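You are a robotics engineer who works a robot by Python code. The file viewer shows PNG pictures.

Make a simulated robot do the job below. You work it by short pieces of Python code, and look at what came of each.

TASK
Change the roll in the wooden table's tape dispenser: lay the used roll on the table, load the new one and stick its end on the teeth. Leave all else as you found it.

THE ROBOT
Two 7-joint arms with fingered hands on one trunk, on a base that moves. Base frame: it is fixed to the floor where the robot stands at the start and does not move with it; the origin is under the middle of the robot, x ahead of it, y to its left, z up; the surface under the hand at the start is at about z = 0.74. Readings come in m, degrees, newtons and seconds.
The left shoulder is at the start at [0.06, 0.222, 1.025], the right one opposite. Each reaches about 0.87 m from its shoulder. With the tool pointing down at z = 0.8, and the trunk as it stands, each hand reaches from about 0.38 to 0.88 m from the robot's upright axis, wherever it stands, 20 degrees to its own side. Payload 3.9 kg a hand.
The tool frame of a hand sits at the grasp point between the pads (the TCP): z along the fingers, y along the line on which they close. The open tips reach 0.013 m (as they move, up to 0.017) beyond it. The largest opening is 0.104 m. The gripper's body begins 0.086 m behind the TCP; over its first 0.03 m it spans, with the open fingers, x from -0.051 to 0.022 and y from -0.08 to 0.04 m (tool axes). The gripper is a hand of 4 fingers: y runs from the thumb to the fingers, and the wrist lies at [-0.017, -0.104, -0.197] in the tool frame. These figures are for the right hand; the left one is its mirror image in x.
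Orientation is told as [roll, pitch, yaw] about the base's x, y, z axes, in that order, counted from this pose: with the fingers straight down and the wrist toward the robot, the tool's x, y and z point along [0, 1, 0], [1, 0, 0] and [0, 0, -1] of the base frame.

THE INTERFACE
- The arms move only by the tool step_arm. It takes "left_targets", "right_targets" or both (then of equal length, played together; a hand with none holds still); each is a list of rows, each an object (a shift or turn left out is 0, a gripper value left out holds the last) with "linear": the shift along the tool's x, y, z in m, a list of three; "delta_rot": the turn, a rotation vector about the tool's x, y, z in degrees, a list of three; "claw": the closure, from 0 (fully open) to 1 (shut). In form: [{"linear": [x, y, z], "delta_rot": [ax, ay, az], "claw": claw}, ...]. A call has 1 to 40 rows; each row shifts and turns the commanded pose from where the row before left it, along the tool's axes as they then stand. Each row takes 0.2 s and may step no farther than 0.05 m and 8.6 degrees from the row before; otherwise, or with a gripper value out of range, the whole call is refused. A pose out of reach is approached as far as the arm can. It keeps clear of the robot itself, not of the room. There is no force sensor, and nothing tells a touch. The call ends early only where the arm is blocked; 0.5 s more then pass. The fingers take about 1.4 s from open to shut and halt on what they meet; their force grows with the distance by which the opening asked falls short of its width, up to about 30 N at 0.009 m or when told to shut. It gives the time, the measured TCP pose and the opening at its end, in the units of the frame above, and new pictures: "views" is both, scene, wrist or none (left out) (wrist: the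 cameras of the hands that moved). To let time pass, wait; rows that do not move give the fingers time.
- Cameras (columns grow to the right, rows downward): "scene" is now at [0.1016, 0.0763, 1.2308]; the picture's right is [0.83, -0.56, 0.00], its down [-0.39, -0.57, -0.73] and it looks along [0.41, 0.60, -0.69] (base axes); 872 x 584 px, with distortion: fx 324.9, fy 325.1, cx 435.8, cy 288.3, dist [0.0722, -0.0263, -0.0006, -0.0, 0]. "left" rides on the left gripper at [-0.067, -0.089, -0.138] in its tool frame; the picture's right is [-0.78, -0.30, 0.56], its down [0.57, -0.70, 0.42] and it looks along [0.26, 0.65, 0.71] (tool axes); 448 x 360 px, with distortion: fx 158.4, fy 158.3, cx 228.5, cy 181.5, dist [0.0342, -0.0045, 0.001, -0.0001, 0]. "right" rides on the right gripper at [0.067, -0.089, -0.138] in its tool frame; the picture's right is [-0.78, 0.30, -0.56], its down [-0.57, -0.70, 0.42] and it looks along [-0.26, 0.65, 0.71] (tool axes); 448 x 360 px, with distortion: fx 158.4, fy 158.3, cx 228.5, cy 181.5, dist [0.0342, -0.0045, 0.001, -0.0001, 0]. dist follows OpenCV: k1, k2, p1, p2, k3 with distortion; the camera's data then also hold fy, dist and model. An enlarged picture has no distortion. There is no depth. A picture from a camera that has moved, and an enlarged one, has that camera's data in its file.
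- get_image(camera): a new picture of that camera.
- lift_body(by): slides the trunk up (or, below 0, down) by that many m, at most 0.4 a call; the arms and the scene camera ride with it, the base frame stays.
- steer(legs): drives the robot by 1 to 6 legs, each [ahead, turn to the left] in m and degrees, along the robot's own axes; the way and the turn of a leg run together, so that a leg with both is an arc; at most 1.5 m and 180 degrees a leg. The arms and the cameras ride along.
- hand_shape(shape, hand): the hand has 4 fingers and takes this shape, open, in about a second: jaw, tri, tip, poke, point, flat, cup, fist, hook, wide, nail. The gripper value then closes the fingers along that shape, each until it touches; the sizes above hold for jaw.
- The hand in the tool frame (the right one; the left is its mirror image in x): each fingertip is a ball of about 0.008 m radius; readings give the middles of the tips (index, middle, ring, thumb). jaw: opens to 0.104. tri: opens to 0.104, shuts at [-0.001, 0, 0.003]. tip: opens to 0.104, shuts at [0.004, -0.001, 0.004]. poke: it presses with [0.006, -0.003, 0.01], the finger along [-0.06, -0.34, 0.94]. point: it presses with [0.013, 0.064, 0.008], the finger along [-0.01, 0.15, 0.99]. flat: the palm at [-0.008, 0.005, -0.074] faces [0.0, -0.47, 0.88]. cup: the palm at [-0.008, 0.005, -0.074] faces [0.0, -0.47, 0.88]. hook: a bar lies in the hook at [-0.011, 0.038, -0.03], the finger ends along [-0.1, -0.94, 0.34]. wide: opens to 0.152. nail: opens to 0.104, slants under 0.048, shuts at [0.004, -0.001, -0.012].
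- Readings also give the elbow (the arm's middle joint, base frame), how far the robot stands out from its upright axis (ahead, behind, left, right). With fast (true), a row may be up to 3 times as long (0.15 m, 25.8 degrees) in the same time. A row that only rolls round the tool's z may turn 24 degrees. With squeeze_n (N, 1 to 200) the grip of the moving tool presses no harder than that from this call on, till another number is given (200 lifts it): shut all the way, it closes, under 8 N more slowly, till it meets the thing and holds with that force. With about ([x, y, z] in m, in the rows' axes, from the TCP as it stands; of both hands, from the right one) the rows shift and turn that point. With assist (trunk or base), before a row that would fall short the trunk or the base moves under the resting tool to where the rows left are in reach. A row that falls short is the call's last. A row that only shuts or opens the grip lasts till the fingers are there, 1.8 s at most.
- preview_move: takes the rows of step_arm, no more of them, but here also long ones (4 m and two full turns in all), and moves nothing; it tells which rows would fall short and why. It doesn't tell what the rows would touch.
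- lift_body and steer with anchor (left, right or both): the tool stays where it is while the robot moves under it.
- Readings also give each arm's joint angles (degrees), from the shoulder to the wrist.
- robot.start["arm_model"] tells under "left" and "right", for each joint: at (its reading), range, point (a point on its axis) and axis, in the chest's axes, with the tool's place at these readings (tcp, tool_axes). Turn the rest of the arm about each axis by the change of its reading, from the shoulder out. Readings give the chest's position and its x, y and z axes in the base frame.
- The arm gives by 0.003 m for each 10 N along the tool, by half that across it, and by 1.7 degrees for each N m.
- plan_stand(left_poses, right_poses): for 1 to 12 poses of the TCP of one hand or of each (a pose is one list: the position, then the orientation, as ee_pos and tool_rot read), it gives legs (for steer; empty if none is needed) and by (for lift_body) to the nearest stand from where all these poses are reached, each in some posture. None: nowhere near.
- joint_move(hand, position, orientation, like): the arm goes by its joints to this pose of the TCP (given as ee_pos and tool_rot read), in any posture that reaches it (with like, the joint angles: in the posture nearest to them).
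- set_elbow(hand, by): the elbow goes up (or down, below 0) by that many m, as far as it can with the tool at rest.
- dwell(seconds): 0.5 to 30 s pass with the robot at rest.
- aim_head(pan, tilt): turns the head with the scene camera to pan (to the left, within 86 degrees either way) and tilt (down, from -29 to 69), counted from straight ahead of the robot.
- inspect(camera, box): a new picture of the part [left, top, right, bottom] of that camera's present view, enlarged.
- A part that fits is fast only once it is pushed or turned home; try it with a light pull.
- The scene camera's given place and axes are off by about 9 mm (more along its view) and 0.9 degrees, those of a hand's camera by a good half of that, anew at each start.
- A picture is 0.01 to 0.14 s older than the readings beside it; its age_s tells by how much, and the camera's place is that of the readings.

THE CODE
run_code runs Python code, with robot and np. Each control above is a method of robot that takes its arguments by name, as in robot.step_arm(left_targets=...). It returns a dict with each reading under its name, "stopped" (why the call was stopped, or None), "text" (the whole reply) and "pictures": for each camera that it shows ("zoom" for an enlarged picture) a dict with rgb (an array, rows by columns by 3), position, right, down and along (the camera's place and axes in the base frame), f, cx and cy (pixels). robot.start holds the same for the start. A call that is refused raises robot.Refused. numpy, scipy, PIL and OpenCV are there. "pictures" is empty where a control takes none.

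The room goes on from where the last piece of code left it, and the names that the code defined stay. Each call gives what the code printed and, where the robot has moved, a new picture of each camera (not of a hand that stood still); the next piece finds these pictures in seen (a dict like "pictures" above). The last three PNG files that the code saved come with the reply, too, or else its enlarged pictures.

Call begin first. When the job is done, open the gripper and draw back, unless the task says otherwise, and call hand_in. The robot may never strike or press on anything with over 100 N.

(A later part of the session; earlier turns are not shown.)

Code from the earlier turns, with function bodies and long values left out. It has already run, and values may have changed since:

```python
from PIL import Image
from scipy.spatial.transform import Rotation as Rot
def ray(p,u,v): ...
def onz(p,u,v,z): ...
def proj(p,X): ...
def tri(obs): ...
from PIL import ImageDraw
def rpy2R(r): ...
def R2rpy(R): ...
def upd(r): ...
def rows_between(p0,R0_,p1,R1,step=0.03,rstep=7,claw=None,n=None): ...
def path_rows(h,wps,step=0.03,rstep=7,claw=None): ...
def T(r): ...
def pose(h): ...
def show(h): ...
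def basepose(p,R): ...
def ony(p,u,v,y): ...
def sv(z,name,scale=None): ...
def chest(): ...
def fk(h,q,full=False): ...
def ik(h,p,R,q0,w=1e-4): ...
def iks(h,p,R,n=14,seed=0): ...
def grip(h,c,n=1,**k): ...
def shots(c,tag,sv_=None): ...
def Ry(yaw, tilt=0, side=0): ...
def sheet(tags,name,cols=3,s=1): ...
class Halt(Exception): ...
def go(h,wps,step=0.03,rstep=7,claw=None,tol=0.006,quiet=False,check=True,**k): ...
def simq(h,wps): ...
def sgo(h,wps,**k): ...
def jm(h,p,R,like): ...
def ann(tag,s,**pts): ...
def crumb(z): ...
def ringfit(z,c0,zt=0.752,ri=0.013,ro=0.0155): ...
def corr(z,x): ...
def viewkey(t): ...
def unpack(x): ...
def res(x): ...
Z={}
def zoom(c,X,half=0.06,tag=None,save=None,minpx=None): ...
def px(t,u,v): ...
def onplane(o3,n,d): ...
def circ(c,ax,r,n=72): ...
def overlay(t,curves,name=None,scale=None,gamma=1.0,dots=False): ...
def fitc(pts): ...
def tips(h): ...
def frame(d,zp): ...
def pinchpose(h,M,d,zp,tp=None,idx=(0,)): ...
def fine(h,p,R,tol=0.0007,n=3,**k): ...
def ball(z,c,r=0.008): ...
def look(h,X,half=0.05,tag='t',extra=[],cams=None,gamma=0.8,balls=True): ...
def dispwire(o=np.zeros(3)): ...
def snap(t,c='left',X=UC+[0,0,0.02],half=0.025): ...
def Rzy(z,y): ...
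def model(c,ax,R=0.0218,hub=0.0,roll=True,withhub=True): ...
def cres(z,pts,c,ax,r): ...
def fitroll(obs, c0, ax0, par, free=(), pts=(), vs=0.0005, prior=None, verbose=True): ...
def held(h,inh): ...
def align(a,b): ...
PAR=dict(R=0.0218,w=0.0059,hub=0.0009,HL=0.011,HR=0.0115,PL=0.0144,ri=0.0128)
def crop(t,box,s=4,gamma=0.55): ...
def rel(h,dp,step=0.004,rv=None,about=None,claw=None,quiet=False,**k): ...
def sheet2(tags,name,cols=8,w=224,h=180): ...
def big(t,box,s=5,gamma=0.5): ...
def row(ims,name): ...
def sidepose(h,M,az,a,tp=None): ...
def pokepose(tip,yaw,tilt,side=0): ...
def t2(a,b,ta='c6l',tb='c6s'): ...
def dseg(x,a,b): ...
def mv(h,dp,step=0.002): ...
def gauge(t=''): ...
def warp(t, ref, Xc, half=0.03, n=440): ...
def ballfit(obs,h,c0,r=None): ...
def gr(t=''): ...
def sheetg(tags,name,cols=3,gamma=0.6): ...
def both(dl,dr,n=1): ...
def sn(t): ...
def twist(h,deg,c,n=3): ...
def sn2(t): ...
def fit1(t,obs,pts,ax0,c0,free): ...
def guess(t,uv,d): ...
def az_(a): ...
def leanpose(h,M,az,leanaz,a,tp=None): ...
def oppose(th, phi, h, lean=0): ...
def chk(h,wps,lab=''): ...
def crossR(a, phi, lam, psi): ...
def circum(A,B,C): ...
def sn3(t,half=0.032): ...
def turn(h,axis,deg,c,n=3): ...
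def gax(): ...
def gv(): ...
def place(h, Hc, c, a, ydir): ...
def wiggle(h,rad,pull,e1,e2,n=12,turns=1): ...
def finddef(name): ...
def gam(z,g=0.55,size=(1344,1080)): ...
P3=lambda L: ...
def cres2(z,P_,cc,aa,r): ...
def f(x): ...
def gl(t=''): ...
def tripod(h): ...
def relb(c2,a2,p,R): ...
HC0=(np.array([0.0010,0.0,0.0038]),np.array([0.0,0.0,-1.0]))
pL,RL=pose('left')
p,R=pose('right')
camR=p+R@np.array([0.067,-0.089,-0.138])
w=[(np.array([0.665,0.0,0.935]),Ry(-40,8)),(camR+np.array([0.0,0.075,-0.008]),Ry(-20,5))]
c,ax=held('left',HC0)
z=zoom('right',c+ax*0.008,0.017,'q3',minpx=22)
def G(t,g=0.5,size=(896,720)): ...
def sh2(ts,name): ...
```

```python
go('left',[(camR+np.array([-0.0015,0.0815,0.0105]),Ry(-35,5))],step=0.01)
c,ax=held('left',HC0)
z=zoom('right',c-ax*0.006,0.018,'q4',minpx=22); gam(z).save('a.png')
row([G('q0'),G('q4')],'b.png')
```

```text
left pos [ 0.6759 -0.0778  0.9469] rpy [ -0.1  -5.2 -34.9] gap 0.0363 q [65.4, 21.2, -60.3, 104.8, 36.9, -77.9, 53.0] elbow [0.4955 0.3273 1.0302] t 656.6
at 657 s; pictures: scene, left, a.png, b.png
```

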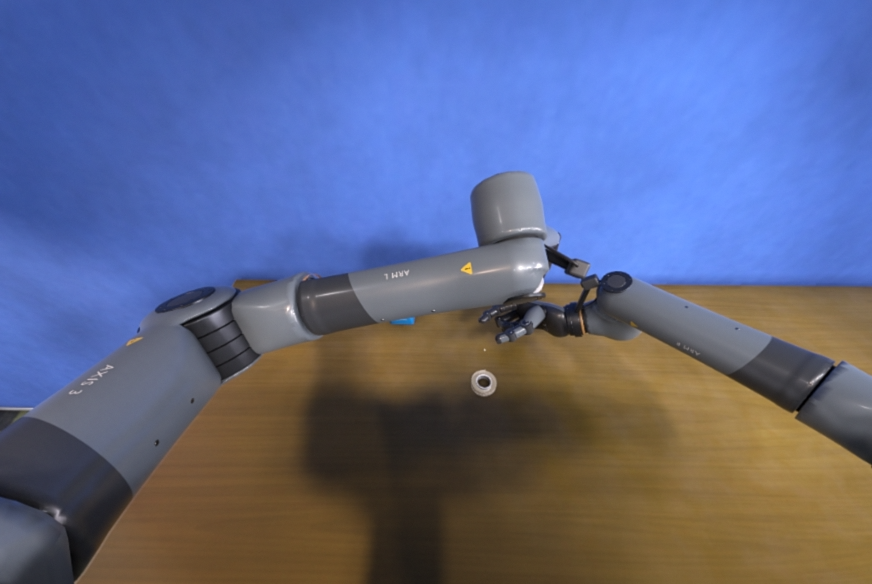

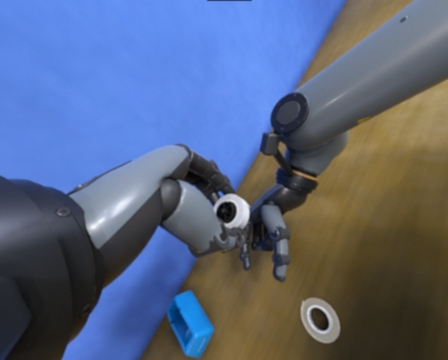

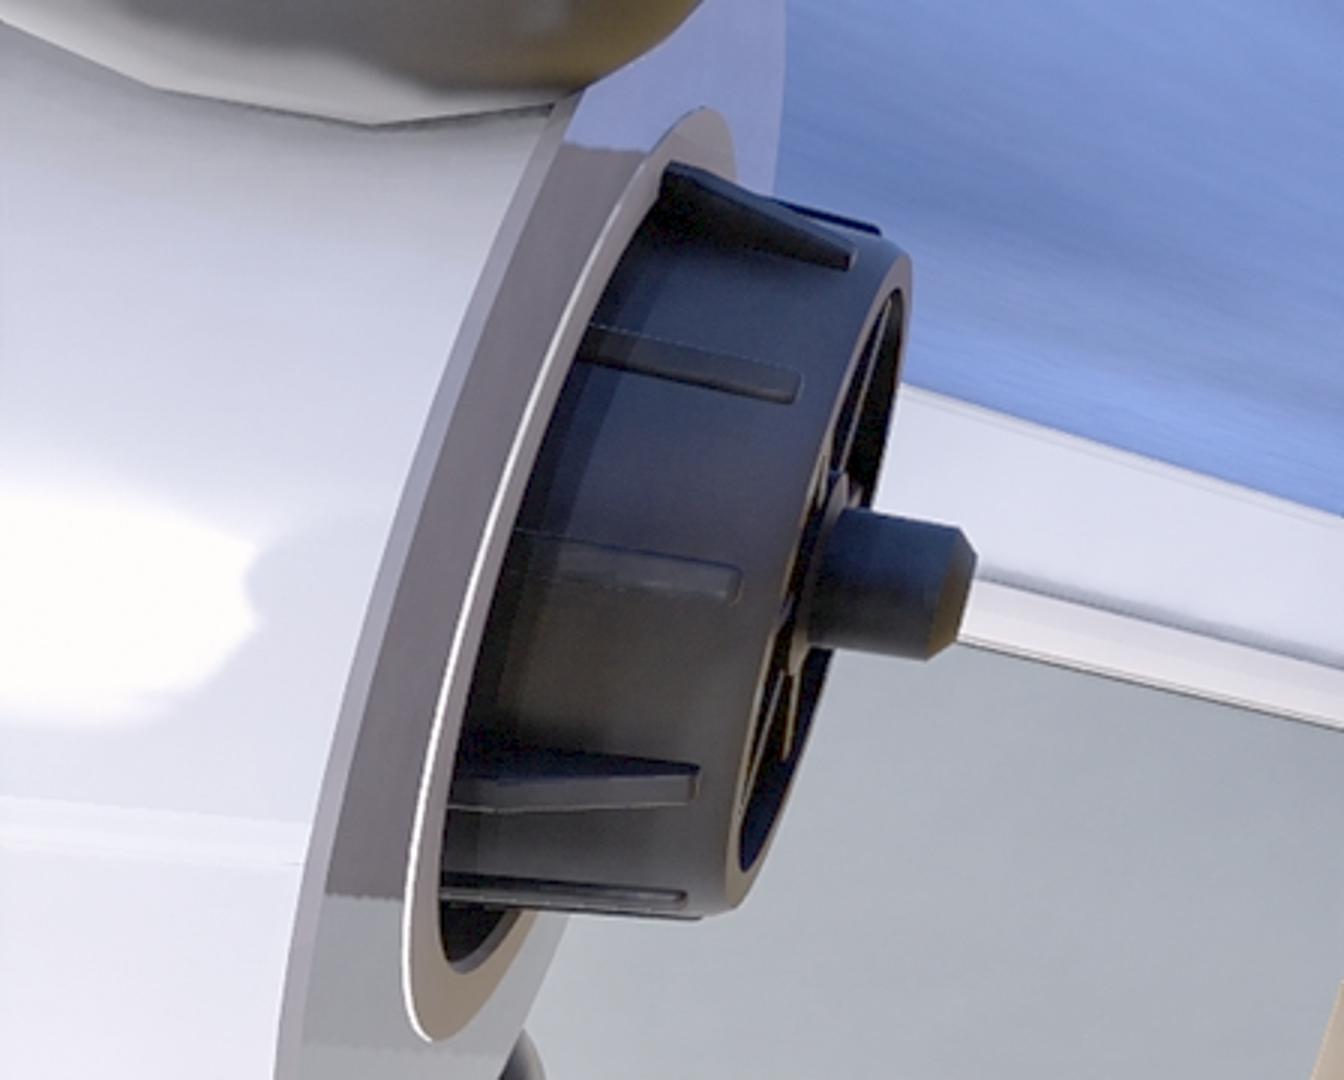

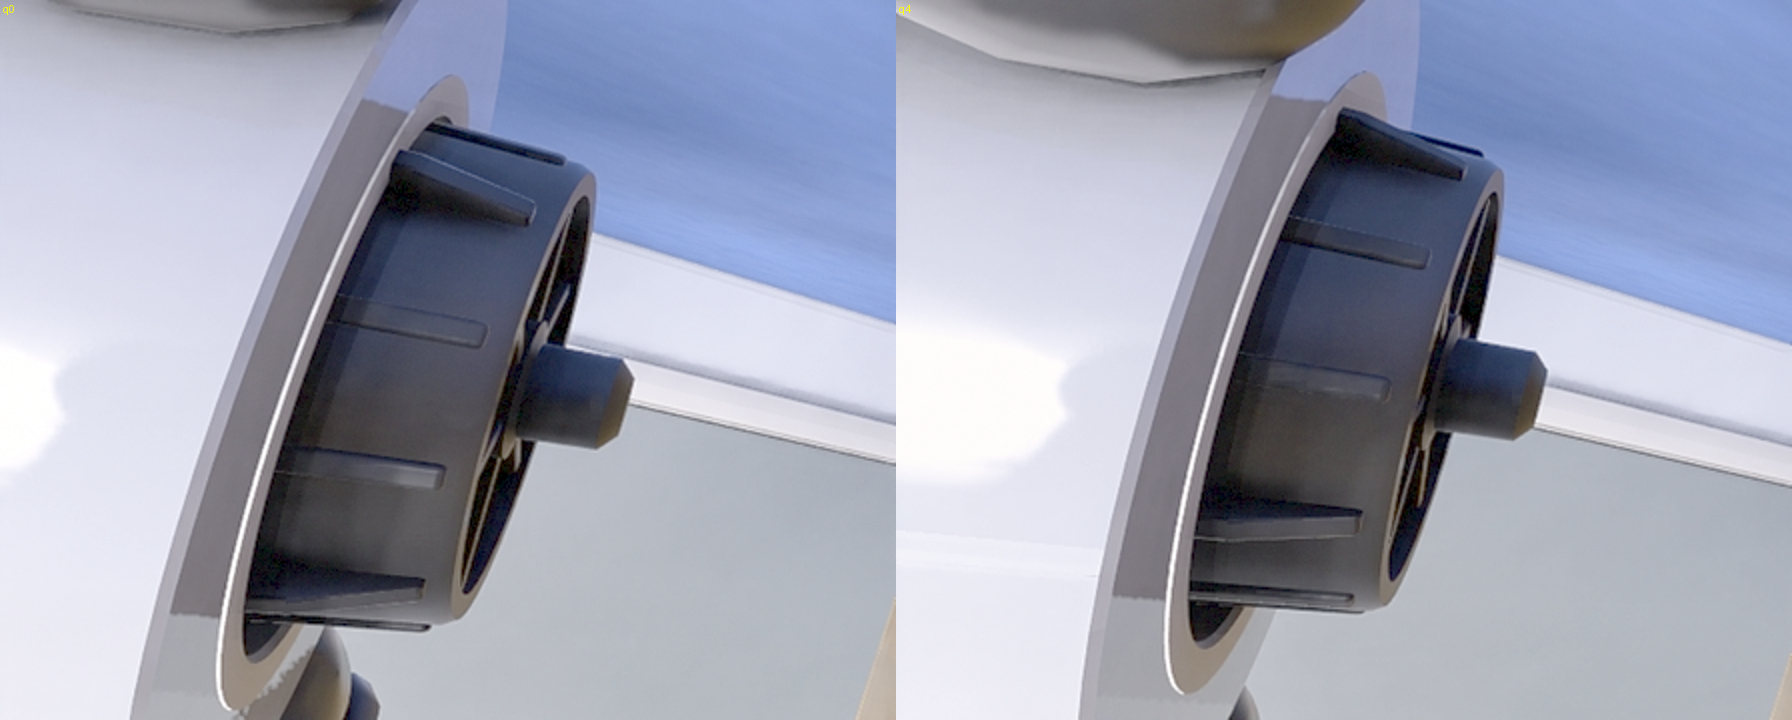

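```python
ts=[t for t in Z if t.startswith('r_d_') or t.startswith('l_d_')]
ims=[]
for t in ts:
    z=Z[t]; o=z['position']; dv=np.array([0.8063,0.158,0.7885])-o
    sgn=-np.sign(dv[1]); q=np.array([0.8063,0.158+sgn*0.007,0.7875]); uv=proj(z,q)[0]; sc=np.linalg.norm(proj(z,q+0.001*z['down'])[0]-uv)
    el=np.degrees(np.arcsin(-dv[2]/np.linalg.norm(dv))); az=np.degrees(np.arctan2(dv[1],dv[0]))
    hw=int(sc*13); im=Image.fromarray((255*(z['rgb']/255.)**0.45).astype(np.uint8)).crop((int(uv[0])-hw,int(uv[1])-hw,int(uv[0])+hw,int(uv[1])+hw)).resize((360,360),Image.LANCZOS)
    ImageDraw.Draw(im).text((3,3),'%s el%.0f az%.0f'%(t,el,az),fill=(255,0,0)); ims.append(im)
sh=Image.new('RGB',(360*5,360*((len(ims)+4)//5)))
for i,im in enumerate(ims): sh.paste(im,(360*(i%5),360*(i//5)))
sh.save('a.png')
```

```text
at 657 s; pictures: a.png
```

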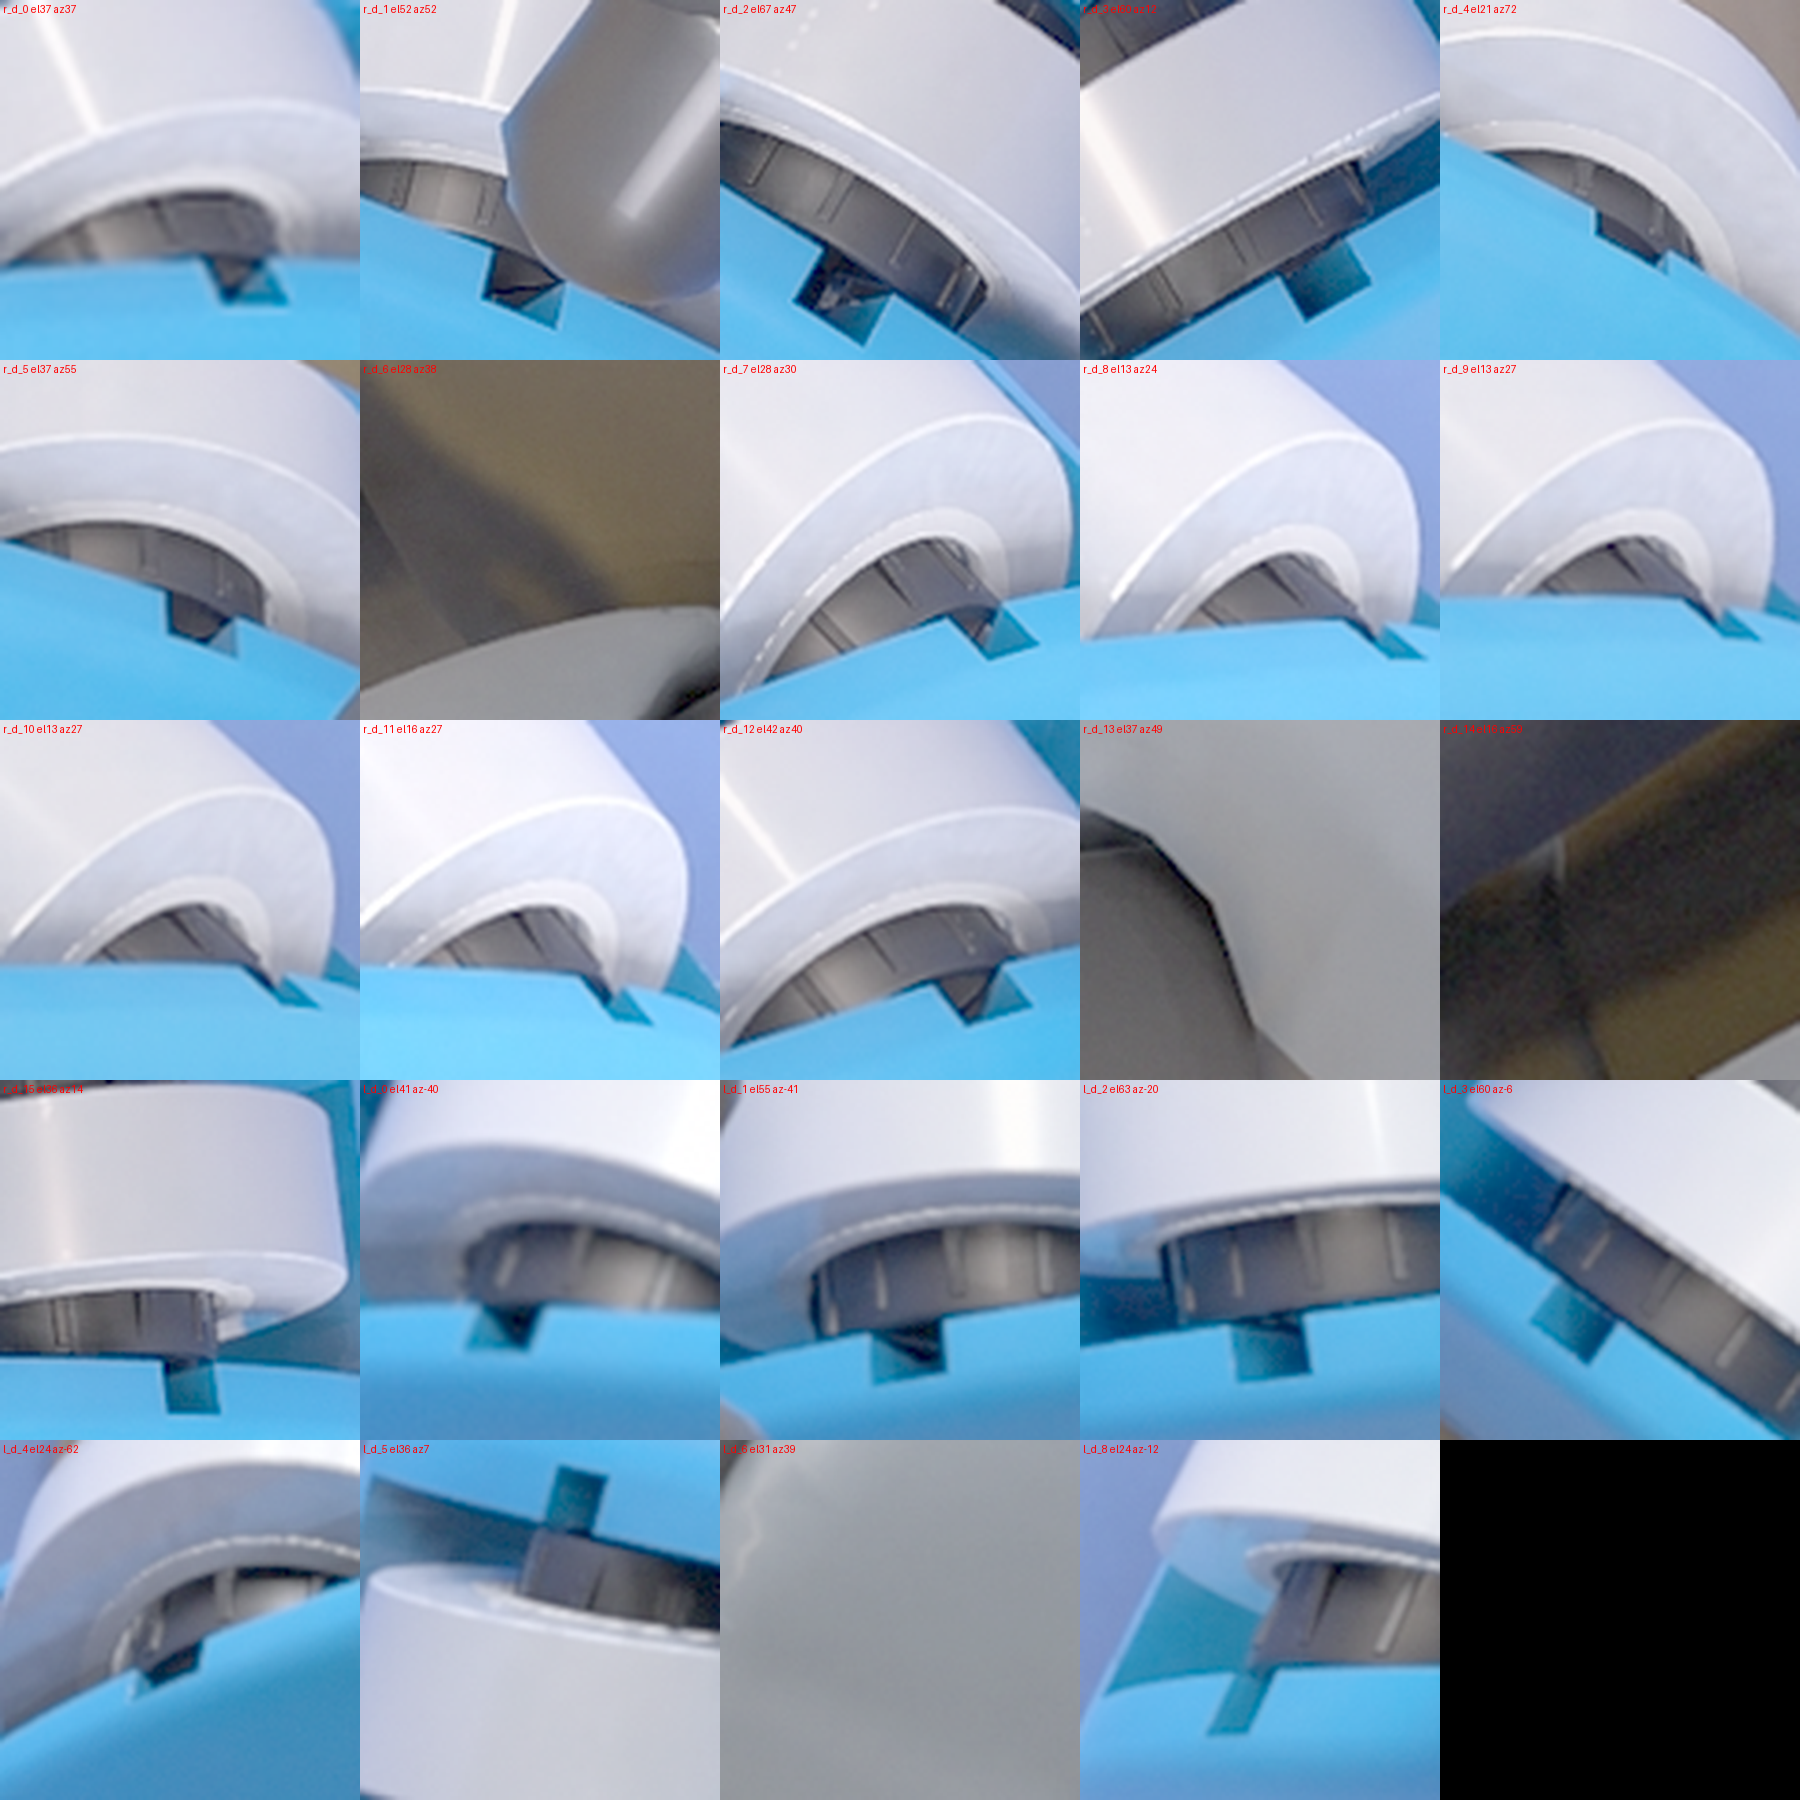

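```python
go('left',[(np.array([0.64,0.06,0.95]),Ry(-55,20)),(np.array([0.62,0.12,0.92]),Ry(-80,56))],step=0.025)
pR=np.array([0.73,0.02,0.85]); RR=Ry(78,52)
w=[(np.array([0.70,-0.03,0.86]),pose('right')[1]),(pR,RR)]; chk('right',w)
camR=pR+RR@np.array([0.067,-0.089,-0.138]); a_=-Ry(-80,56)[:,2]
pL,RL=place('left',HC0,camR+0.078*a_,a_,Ry(-80,56)[:,1]); print(camR,pL); chk('left',[(pL,RL)])
```

```text
left pos [0.6167 0.1202 0.9202] rpy [  0.3 -56.3 -80. ] gap 0.0363 q [11.5, 49.5, -18.0, 116.1, 133.6, -45.3, -74.3] elbow [0.2851 0.5132 0.9403] t 659.8
 right [ 26.  38. -21.  85. 128. -57. -81.] err 0.0 elb [ 0.37 -0.3   0.93] maxflex 93.0 min|q6| 42.0
[ 0.6305 -0.126   0.8648] [ 0.6177 -0.0594  0.9106]
 left [ 32.  37. -46. 113. 115. -21. -62.] err 0.0 elb [0.38 0.44 0.93] maxflex 117.0 min|q6| 21.0
at 660 s; pictures: scene, left
```

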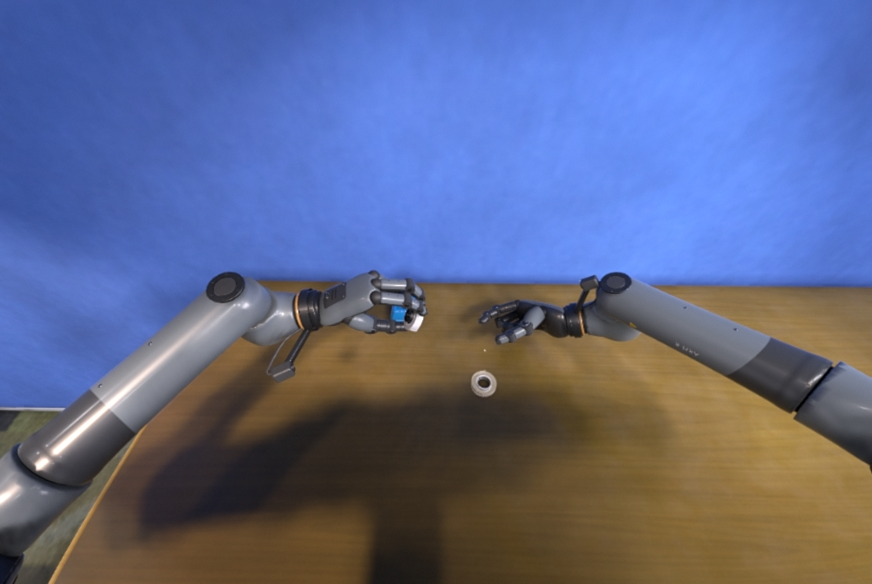

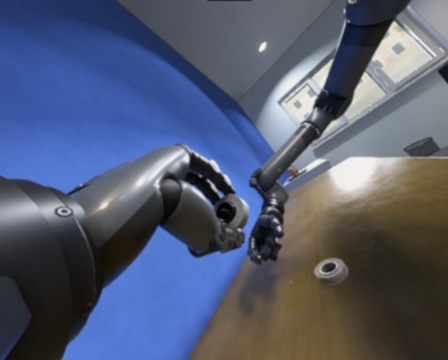

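```python
go('right',w,step=0.02)
p,R=pose('right'); camR=p+R@np.array([0.067,-0.089,-0.138])
pL,RL=place('left',HC0,camR+0.078*a_,a_,Ry(-80,56)[:,1])
go('left',[(pL+[-0.01,0.07,0.01],RL),(pL,RL)],step=0.02)
c,ax=held('left',HC0)
z=zoom('right',c-ax*0.008,0.016,'q5',minpx=22); gam(z,0.45).save('a.png')
```

```text
right pos [0.7309 0.0228 0.8492] rpy [ -0.3 -51.8  78.4] gap 0.0509 q [26.1, 37.0, -20.3, 84.6, 127.2, -57.9, -80.6] elbow [ 0.366  -0.2943  0.9289] t 664.1
left pos [ 0.6185 -0.0592  0.9113] rpy [  0.1 -55.6 -80.1] gap 0.0361 q [32.6, 37.1, -46.4, 112.8, 114.2, -20.7, -61.3] elbow [0.3881 0.4425 0.9354] t 666.5
at 666 s; pictures: scene, right, left, a.png
```

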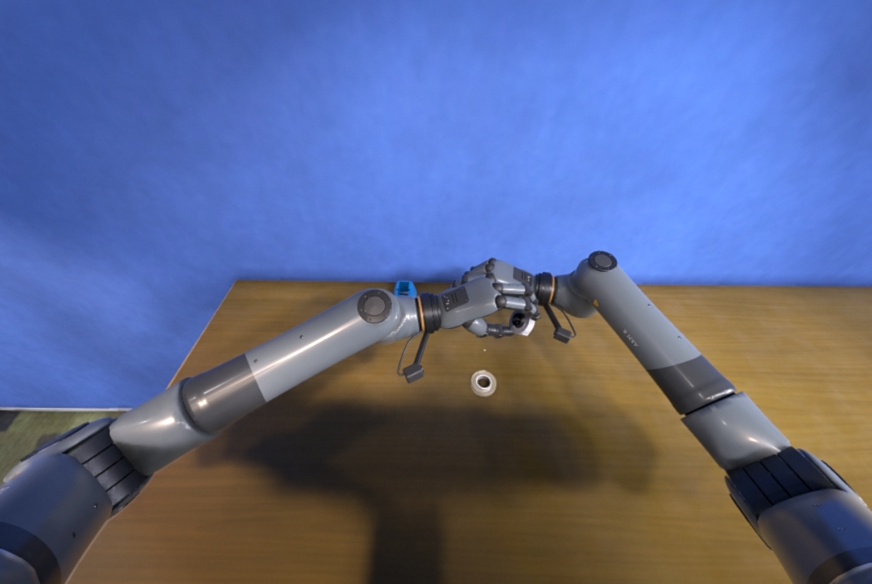

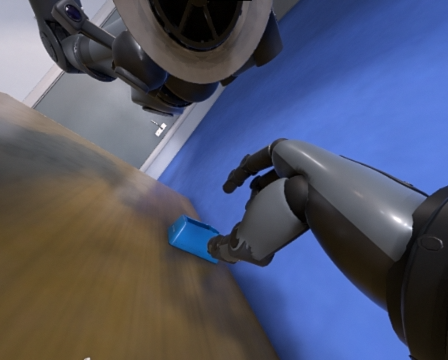

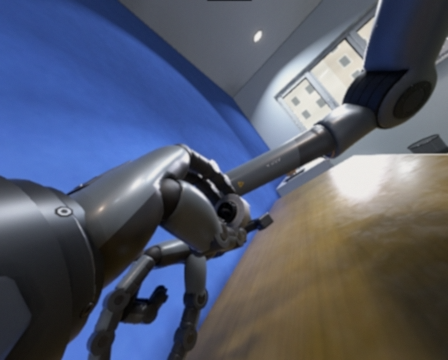

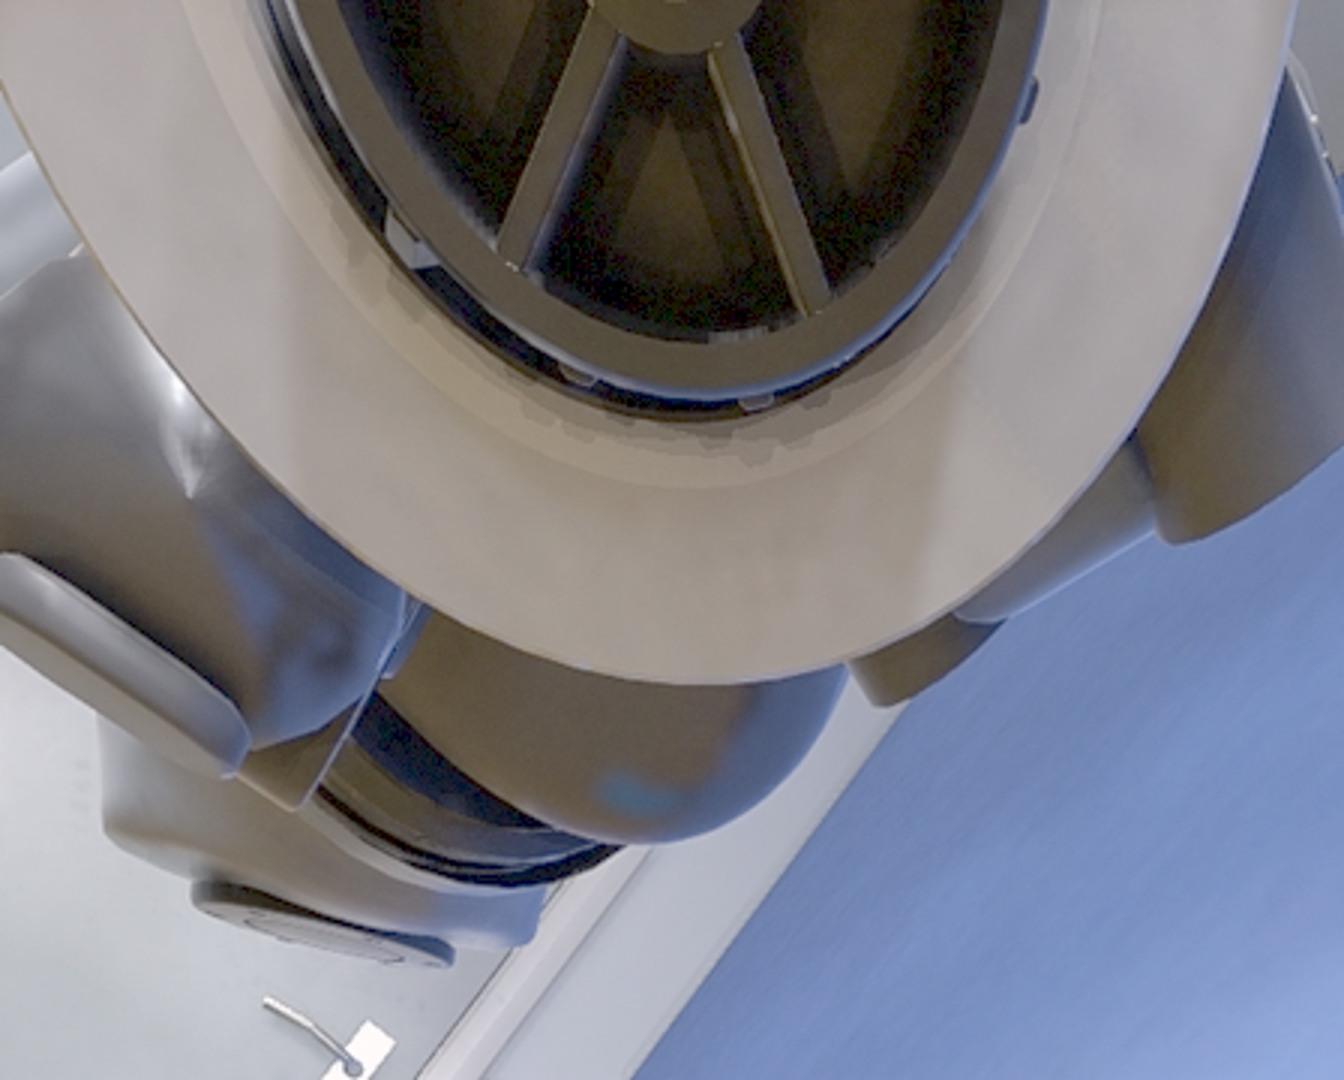

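```python
p,R=pose('right'); rt=R@np.array([-0.78,0.30,-0.56]); dn=R@np.array([-0.57,-0.70,0.42]); al=R@np.array([-0.26,0.65,0.71])
Q=Rot.from_rotvec(np.cross(al,-dn)*np.radians(17)).as_matrix(); p1=camR+Q@(p-camR); R1=Q@R; print(p1,R2rpy(R1)); chk('right',[(p1,R1)])
pL,RL=pose('left'); print('right tips after',[np.round(camR+Q@(t-camR),3) for t in tips('right')], 'in left tool',[np.round(RL.T@(camR+Q@(t-camR)-pL),3) for t in tips('right')])
```

```text
[0.7039 0.036  0.8912] [-12.4059 -63.8477  98.4338]
 right [ 27.  31. -15.  80. 136. -72. -90.] err 0.0 elb [ 0.37 -0.27  0.92] maxflex 82.0 min|q6| 65.0
right tips after [array([0.692, 0.054, 0.918]), array([ 0.711, -0.007,  0.909]), array([ 0.73 , -0.018,  0.911]), array([0.707, 0.023, 0.859])] in left tool [array([ 0.092, -0.05 , -0.085]), array([ 0.1  , -0.022, -0.028]), array([ 0.117, -0.012, -0.018]), array([ 0.102, -0.08 , -0.025])]
at 666 s; pictures: none, as the robot has not moved
```

```python
go('right',[(p1,R1)],step=0.015,rstep=5)
c,ax=held('left',HC0)
z=zoom('right',c-ax*0.008,0.016,'q5',minpx=22); gam(z,0.4).save('a.png')
rel('left',[0,0,-0.02],step=0.01); c,ax=held('left',HC0)
z=zoom('right',c-ax*0.008,0.016,'q6',minpx=22); gam(z,0.4).save('b.png')
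rel('left',[-0.02,0,0.02],step=0.01); c,ax=held('left',HC0)
z=zoom('right',c-ax*0.008,0.016,'q7',minpx=22); gam(z,0.4).save('c.png')
```

```text
right pos [0.7039 0.0362 0.8922] rpy [-12.4 -63.8  98.2] gap 0.0509 q [26.4, 32.2, -15.3, 81.0, 136.6, -70.8, -89.9] elbow [ 0.3681 -0.2763  0.9159] t 667.6
left pos [ 0.6194 -0.0586  0.8892] rpy [  0.1 -55.6 -80. ] gap 0.0358 q [29.9, 34.6, -45.2, 110.2, 115.4, -23.3, -66.0] elbow [0.3765 0.4377 0.9205] t 668.4
left pos [ 0.5989 -0.0592  0.9097] rpy [  0.2 -55.6 -80. ] gap 0.0364 q [32.0, 39.7, -48.8, 117.1, 112.3, -17.2, -59.3] elbow [0.383  0.4571 0.9383] t 669.5
at 669 s; pictures: scene, right, left, a.png, b.png, c.png
```

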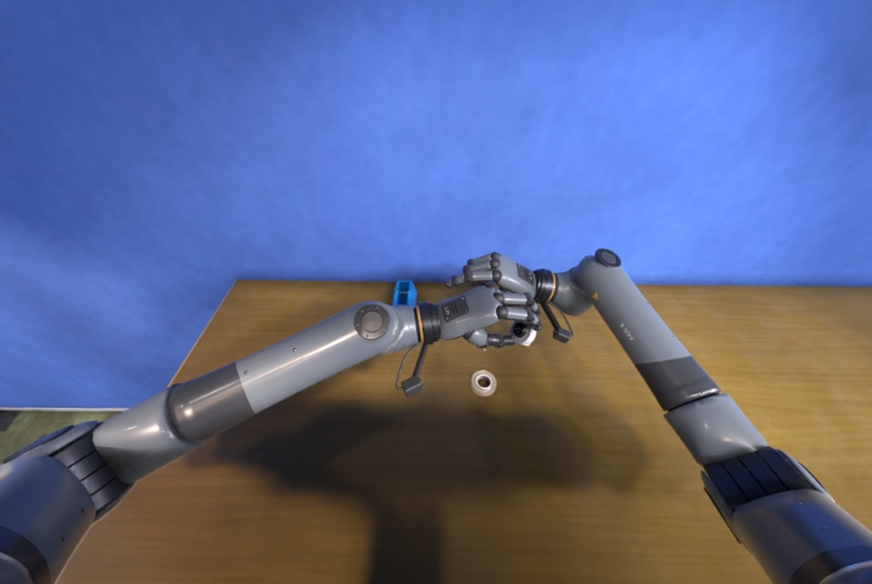

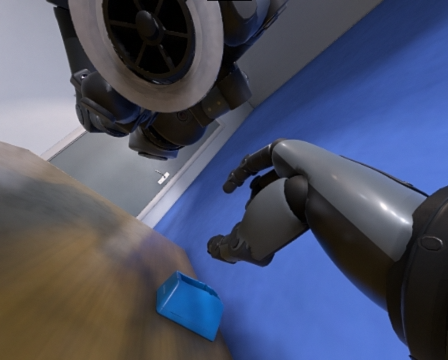

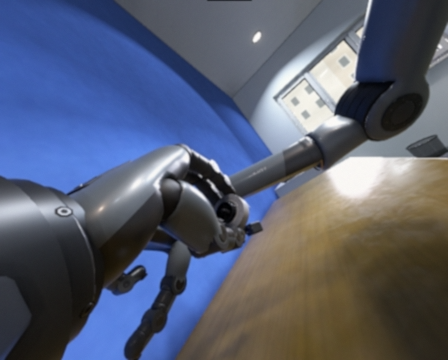

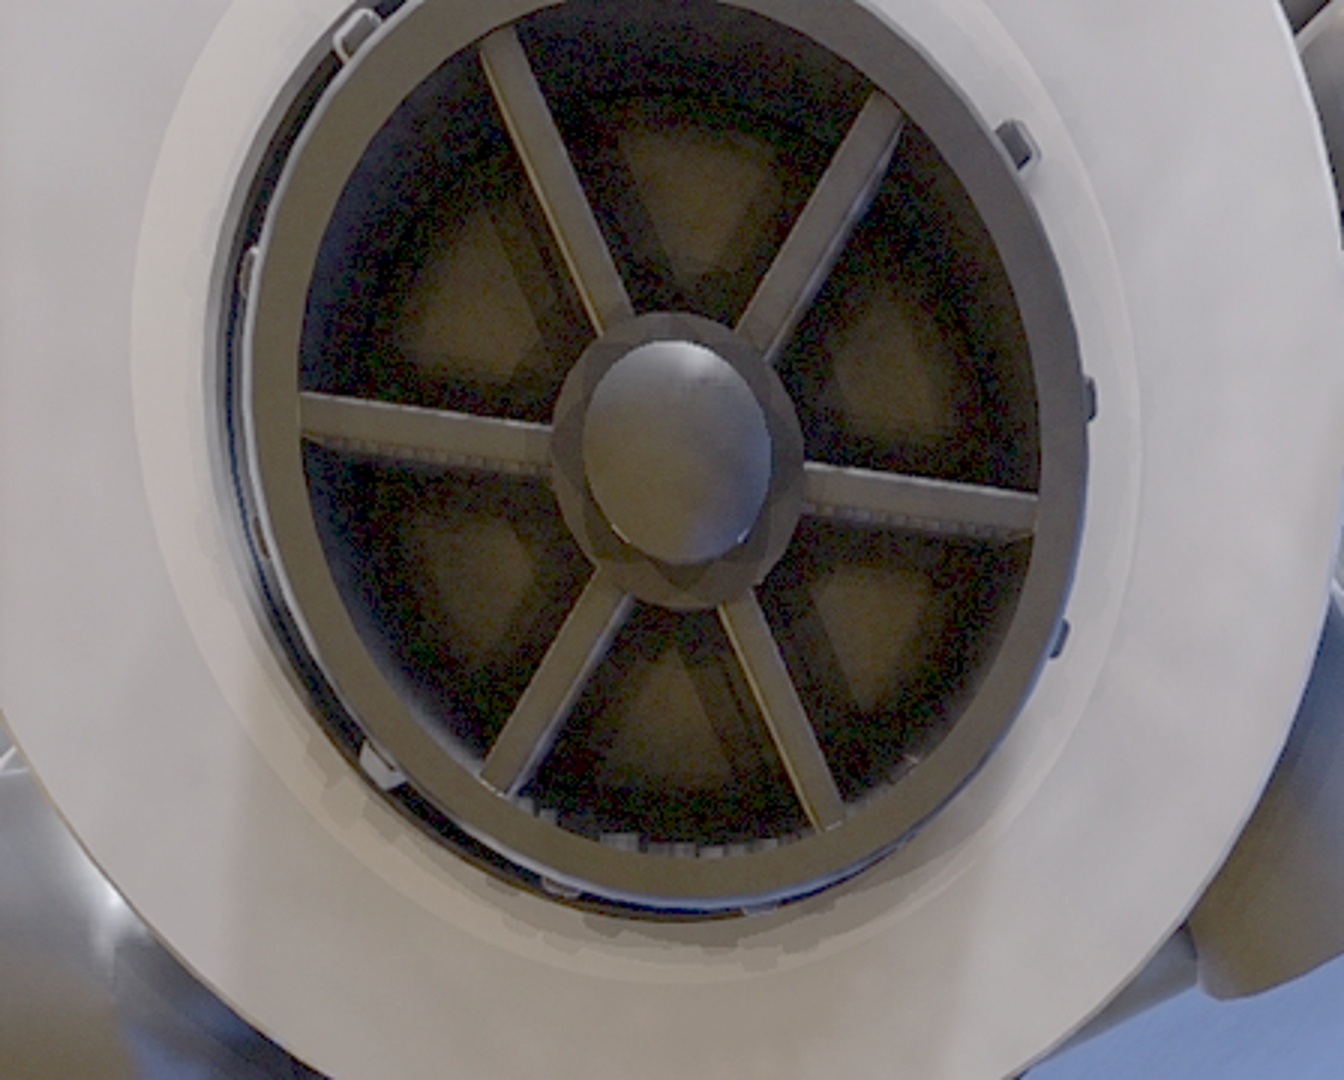

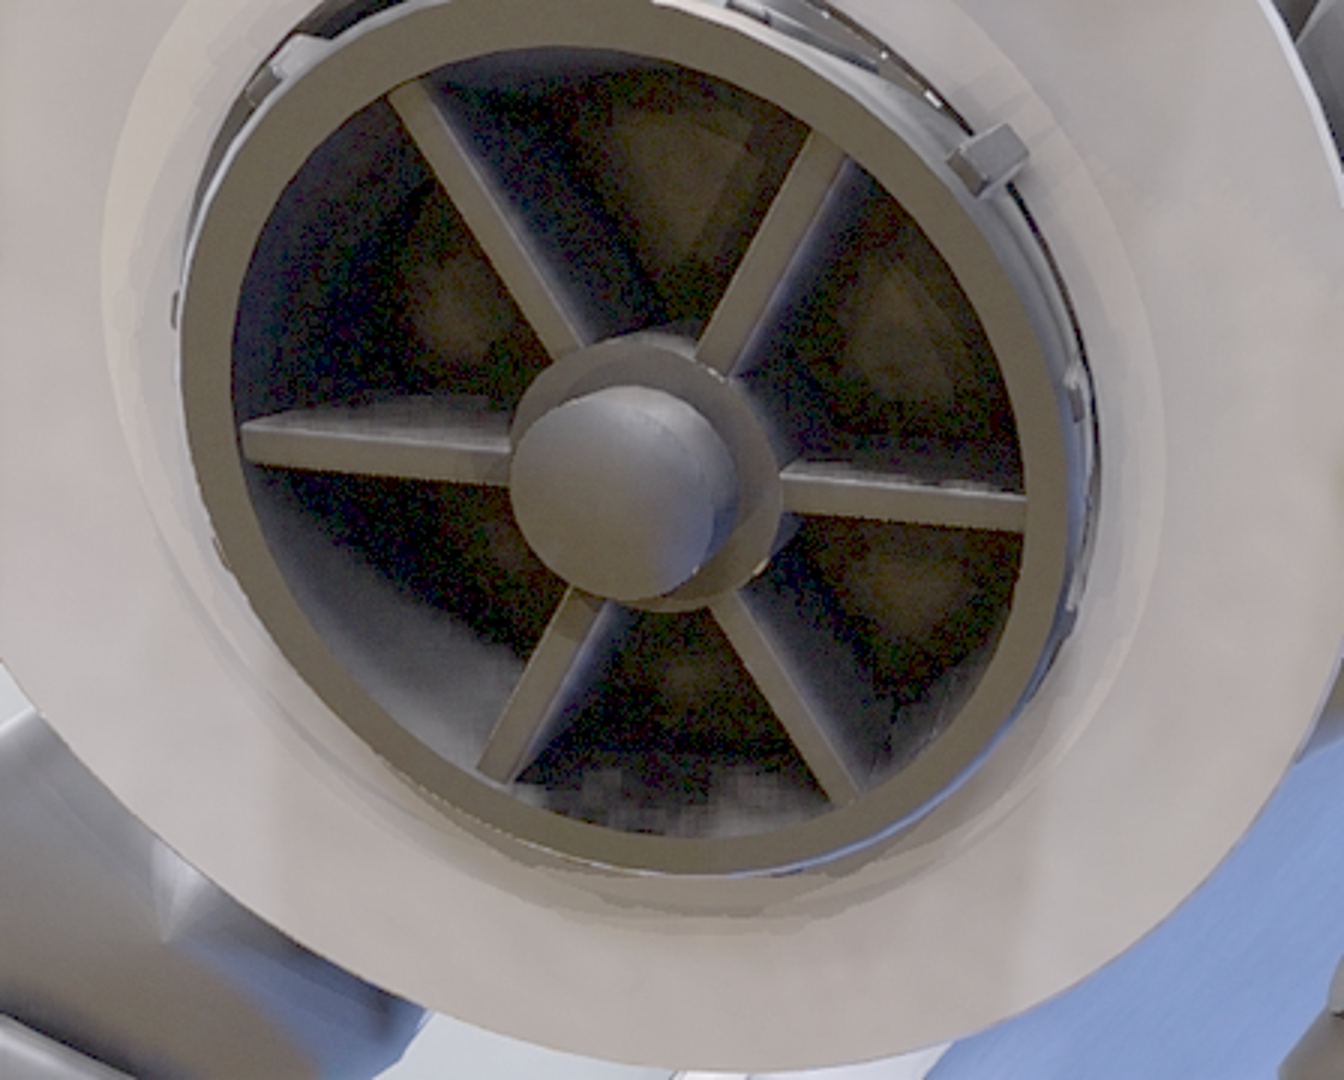

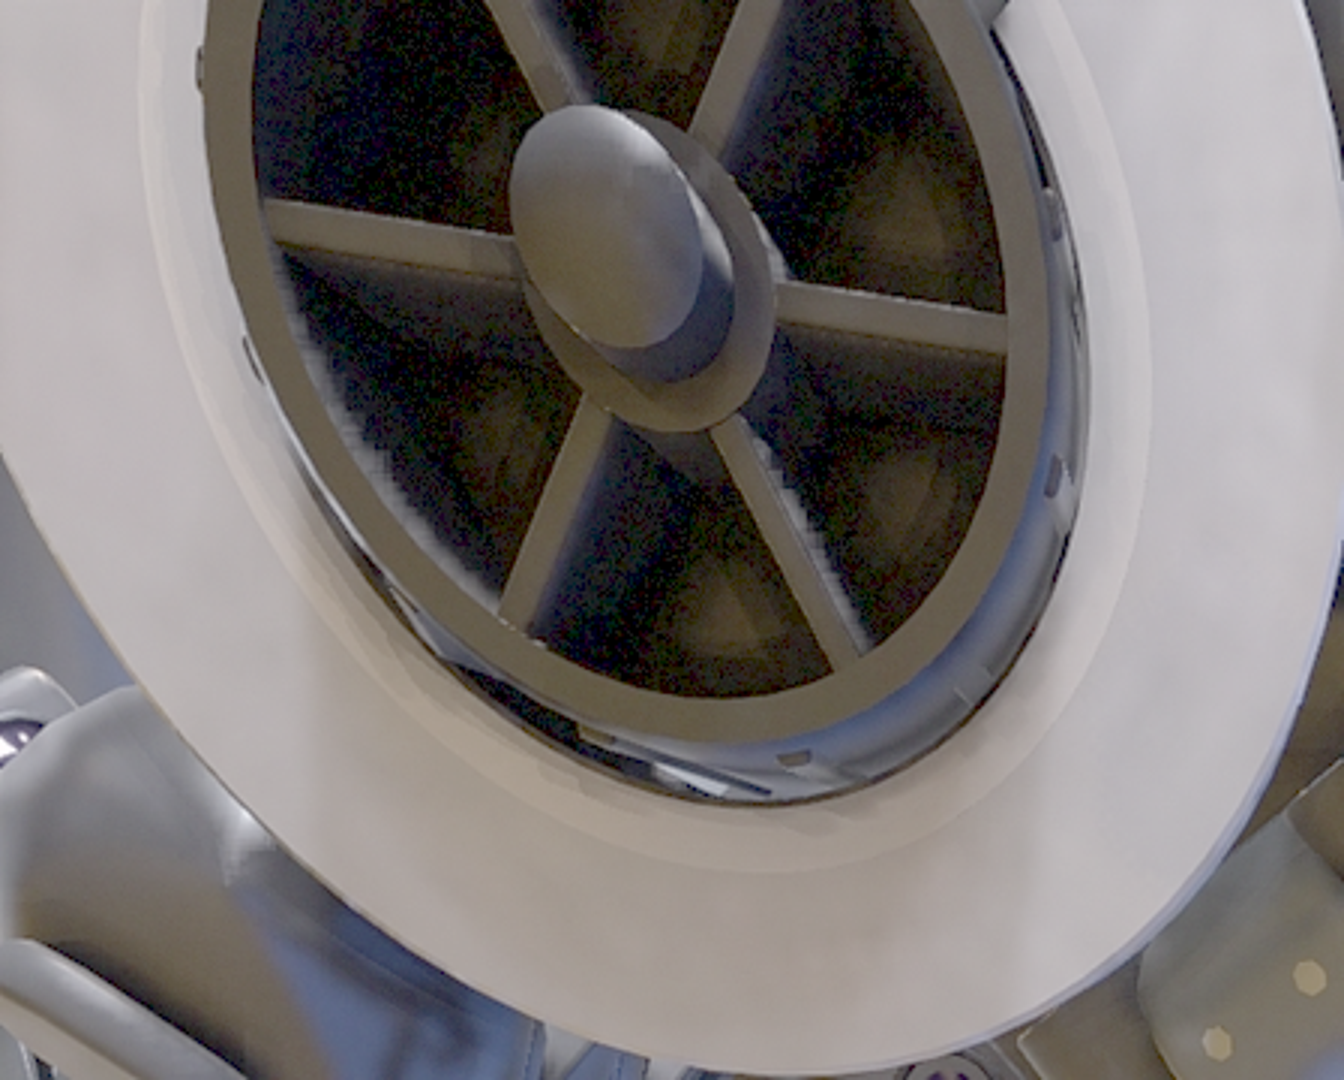

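```python
# rib direction in the left tool frame from q6 (crest meets face at ~(1005,145) in 3x px) 
k=2/3
obs=[('q6','-w','ro',P3([(100,250),(110,160),(165,50),(130,440),(200,610),(1130,620),(1165,450),(1150,310),(1090,170),(1000,55),(800,930),(650,925)])),
('q6','-w','R',P3([(0,660),(150,825),(400,980),(600,1050),(760,1072),(950,1040),(1150,940),(1300,760),(1340,170),(1280,20)])),
('q6','hub-HL','HR',P3([(182,350),(205,215),(290,95),(430,10),(700,5),(850,90),(980,230),(1055,400),(1060,580),(1010,725),(880,835),(700,875),(500,830),(330,700),(215,530)]))]
P2=dict(PAR); P2.update(ro=0.0153,hub=-0.001,HR=0.0114)
p,R=Z['q6']['L']
c2,a2,pp=fitroll(obs[:2],p+R@HC0[0],R@HC0[1],P2,free=('ro',),vs=0.00001,prior=2)
o,dd=ray(*px('q6',1000*k,150*k)); f0=c2-0.0066*a2; q=o+dd*((f0-o)@a2)/(dd@a2); rb=R.T@(q-f0); print('rib',rb*1e3,np.linalg.norm(rb)*1e3,np.degrees(np.arctan2(-rb[0],rb[1])))
print('roll in tool',R.T@(c2-p),R.T@a2)
rel('left',[0,0.12,0],step=0.02)
```

```text
c [ 0.6193 -0.0616  0.8884] ax [-0.14    0.8048  0.5768] {'ro': np.float64(15.53)} rms 3.37 sd [0.05 0.14 0.04 0.53 0.37 0.05] {'q6': array([-0., -0.,  0.])}
rib [ 0.4075 13.8427  0.2003] 13.850184077149445 -1.6862623228064997
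roll in tool [-0.0007  0.001   0.0029] [ 0.0036  0.0144 -0.9999]
left pos [0.5994 0.062  0.9093] rpy [  0.1 -55.7 -80.1] gap 0.0364 q [14.7, 47.4, -27.0, 120.1, 126.6, -36.2, -71.1] elbow [0.3036 0.5025 0.932 ] t 671.2
at 671 s; pictures: scene, left
```

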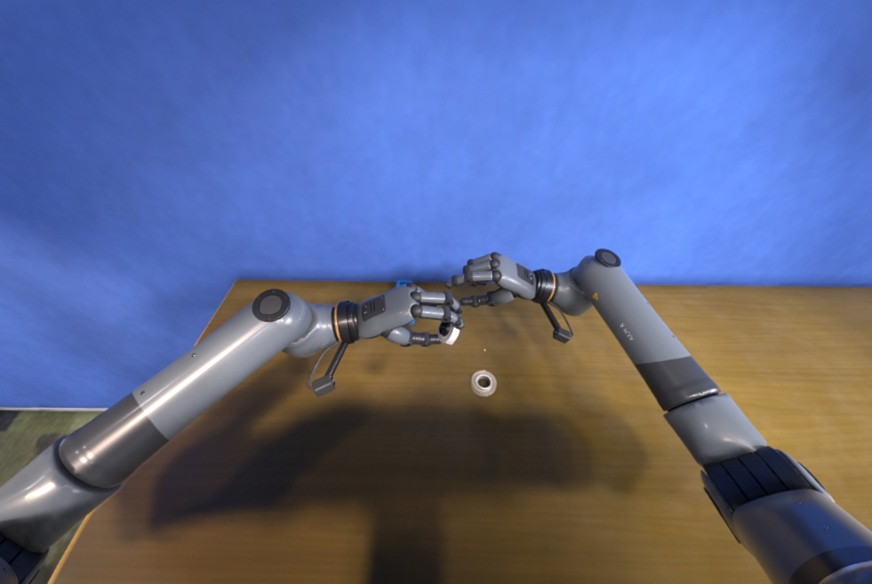

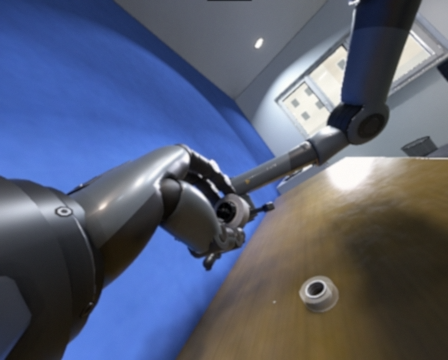

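```python
HC=(np.array([-0.0002,0.0005,0.0033]),np.array([0.002,0.008,-1.0]))
cT=np.array([0.67,0.035,0.85])
for a_,phi,lam,psi in (([-0.10,0.81,0.58],-20,52,10),([-0.10,0.81,0.58],0,52,5),([-0.05,0.85,0.52],-10,50,5),([0.0,0.85,0.52],0,50,0),([0.1,0.85,0.52],0,50,0)):
    a_=np.array(a_); a_/=np.linalg.norm(a_); d,zp=crossR(a_,phi,lam,psi)
    pL,RL=place('left',HC,cT,a_,d); pR,RR=pinchpose('right',cT-a_*0.0145,d,zp)
    print(a_.round(2),phi,'L',R2rpy(RL).round(),'R',R2rpy(RR).round())
    chk('left',[(pL+[-0.02,0.05,0.03],RL),(pL,RL)]); chk('right',[(pR-zp*0.06,RR),(pR,RR)])
```

```text
[-0.1   0.81  0.58] -20 L [-52.  17.  20.] R [74. 26. 16.]
 left [ 132.   15. -146.  118.  163.   37.   81.] err 0.1079 elb [0.46 0.22 1.31] maxflex 132.0 min|q6| 3.0
 right [ 45.  66. -60. 102. 132. -33.  34.] err 0.0 elb [ 0.38 -0.37  1.05] maxflex 102.0 min|q6| 33.0
[-0.1   0.81  0.58] 0 L [-54.  -1.   7.] R [73.  8.  3.]
 left [ 123.   22. -142.  119.  163.   52.   50.] err 0.0253 elb [0.48 0.26 1.29] maxflex 130.0 min|q6| 0.0
 right [ 40.  71. -63. 112. 152.  -6.   3.] err 0.0 elb [ 0.36 -0.39  1.06] maxflex 112.0 min|q6| 6.0
[-0.05  0.85  0.52] -10 L [-58.   9.   9.] R [71. 18.  5.]
 left [ 126.   18. -145.  118.  163.   48.   66.] err 0.0002 elb [0.47 0.24 1.29] maxflex 129.0 min|q6| 1.0
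 right [ 55.  73. -77. 113. 139.  -8.  27.] err 0.0 elb [ 0.38 -0.38  1.1 ] maxflex 113.0 min|q6| 8.0
[0.   0.85 0.52] 0 L [-58.  -0.   0.] R [71.  8. -4.]
 left [  92.   54. -111.  117.  163.   29.    8.] err 0.0001 elb [0.48 0.44 1.19] maxflex 126.0 min|q6| 5.0
 right [ 47.  74. -70. 116. 163.   4.  -4.] err 0.0 elb [ 0.37 -0.39  1.08] maxflex 116.0 min|q6| 0.0
[0.1  0.85 0.52] 0 L [-59.   3.  -5.] R [71. 11. -9.]
 left [  90.   56. -107.  114.  163.   19.    6.] err 0.0 elb [0.47 0.45 1.18] maxflex 125.0 min|q6| 3.0
 right [ 54.  75. -78. 119. 163.  12.   3.] err 0.0 elb [ 0.37 -0.39  1.1 ] maxflex 121.0 min|q6| 3.0
at 671 s; pictures: none, as the robot has not moved
```

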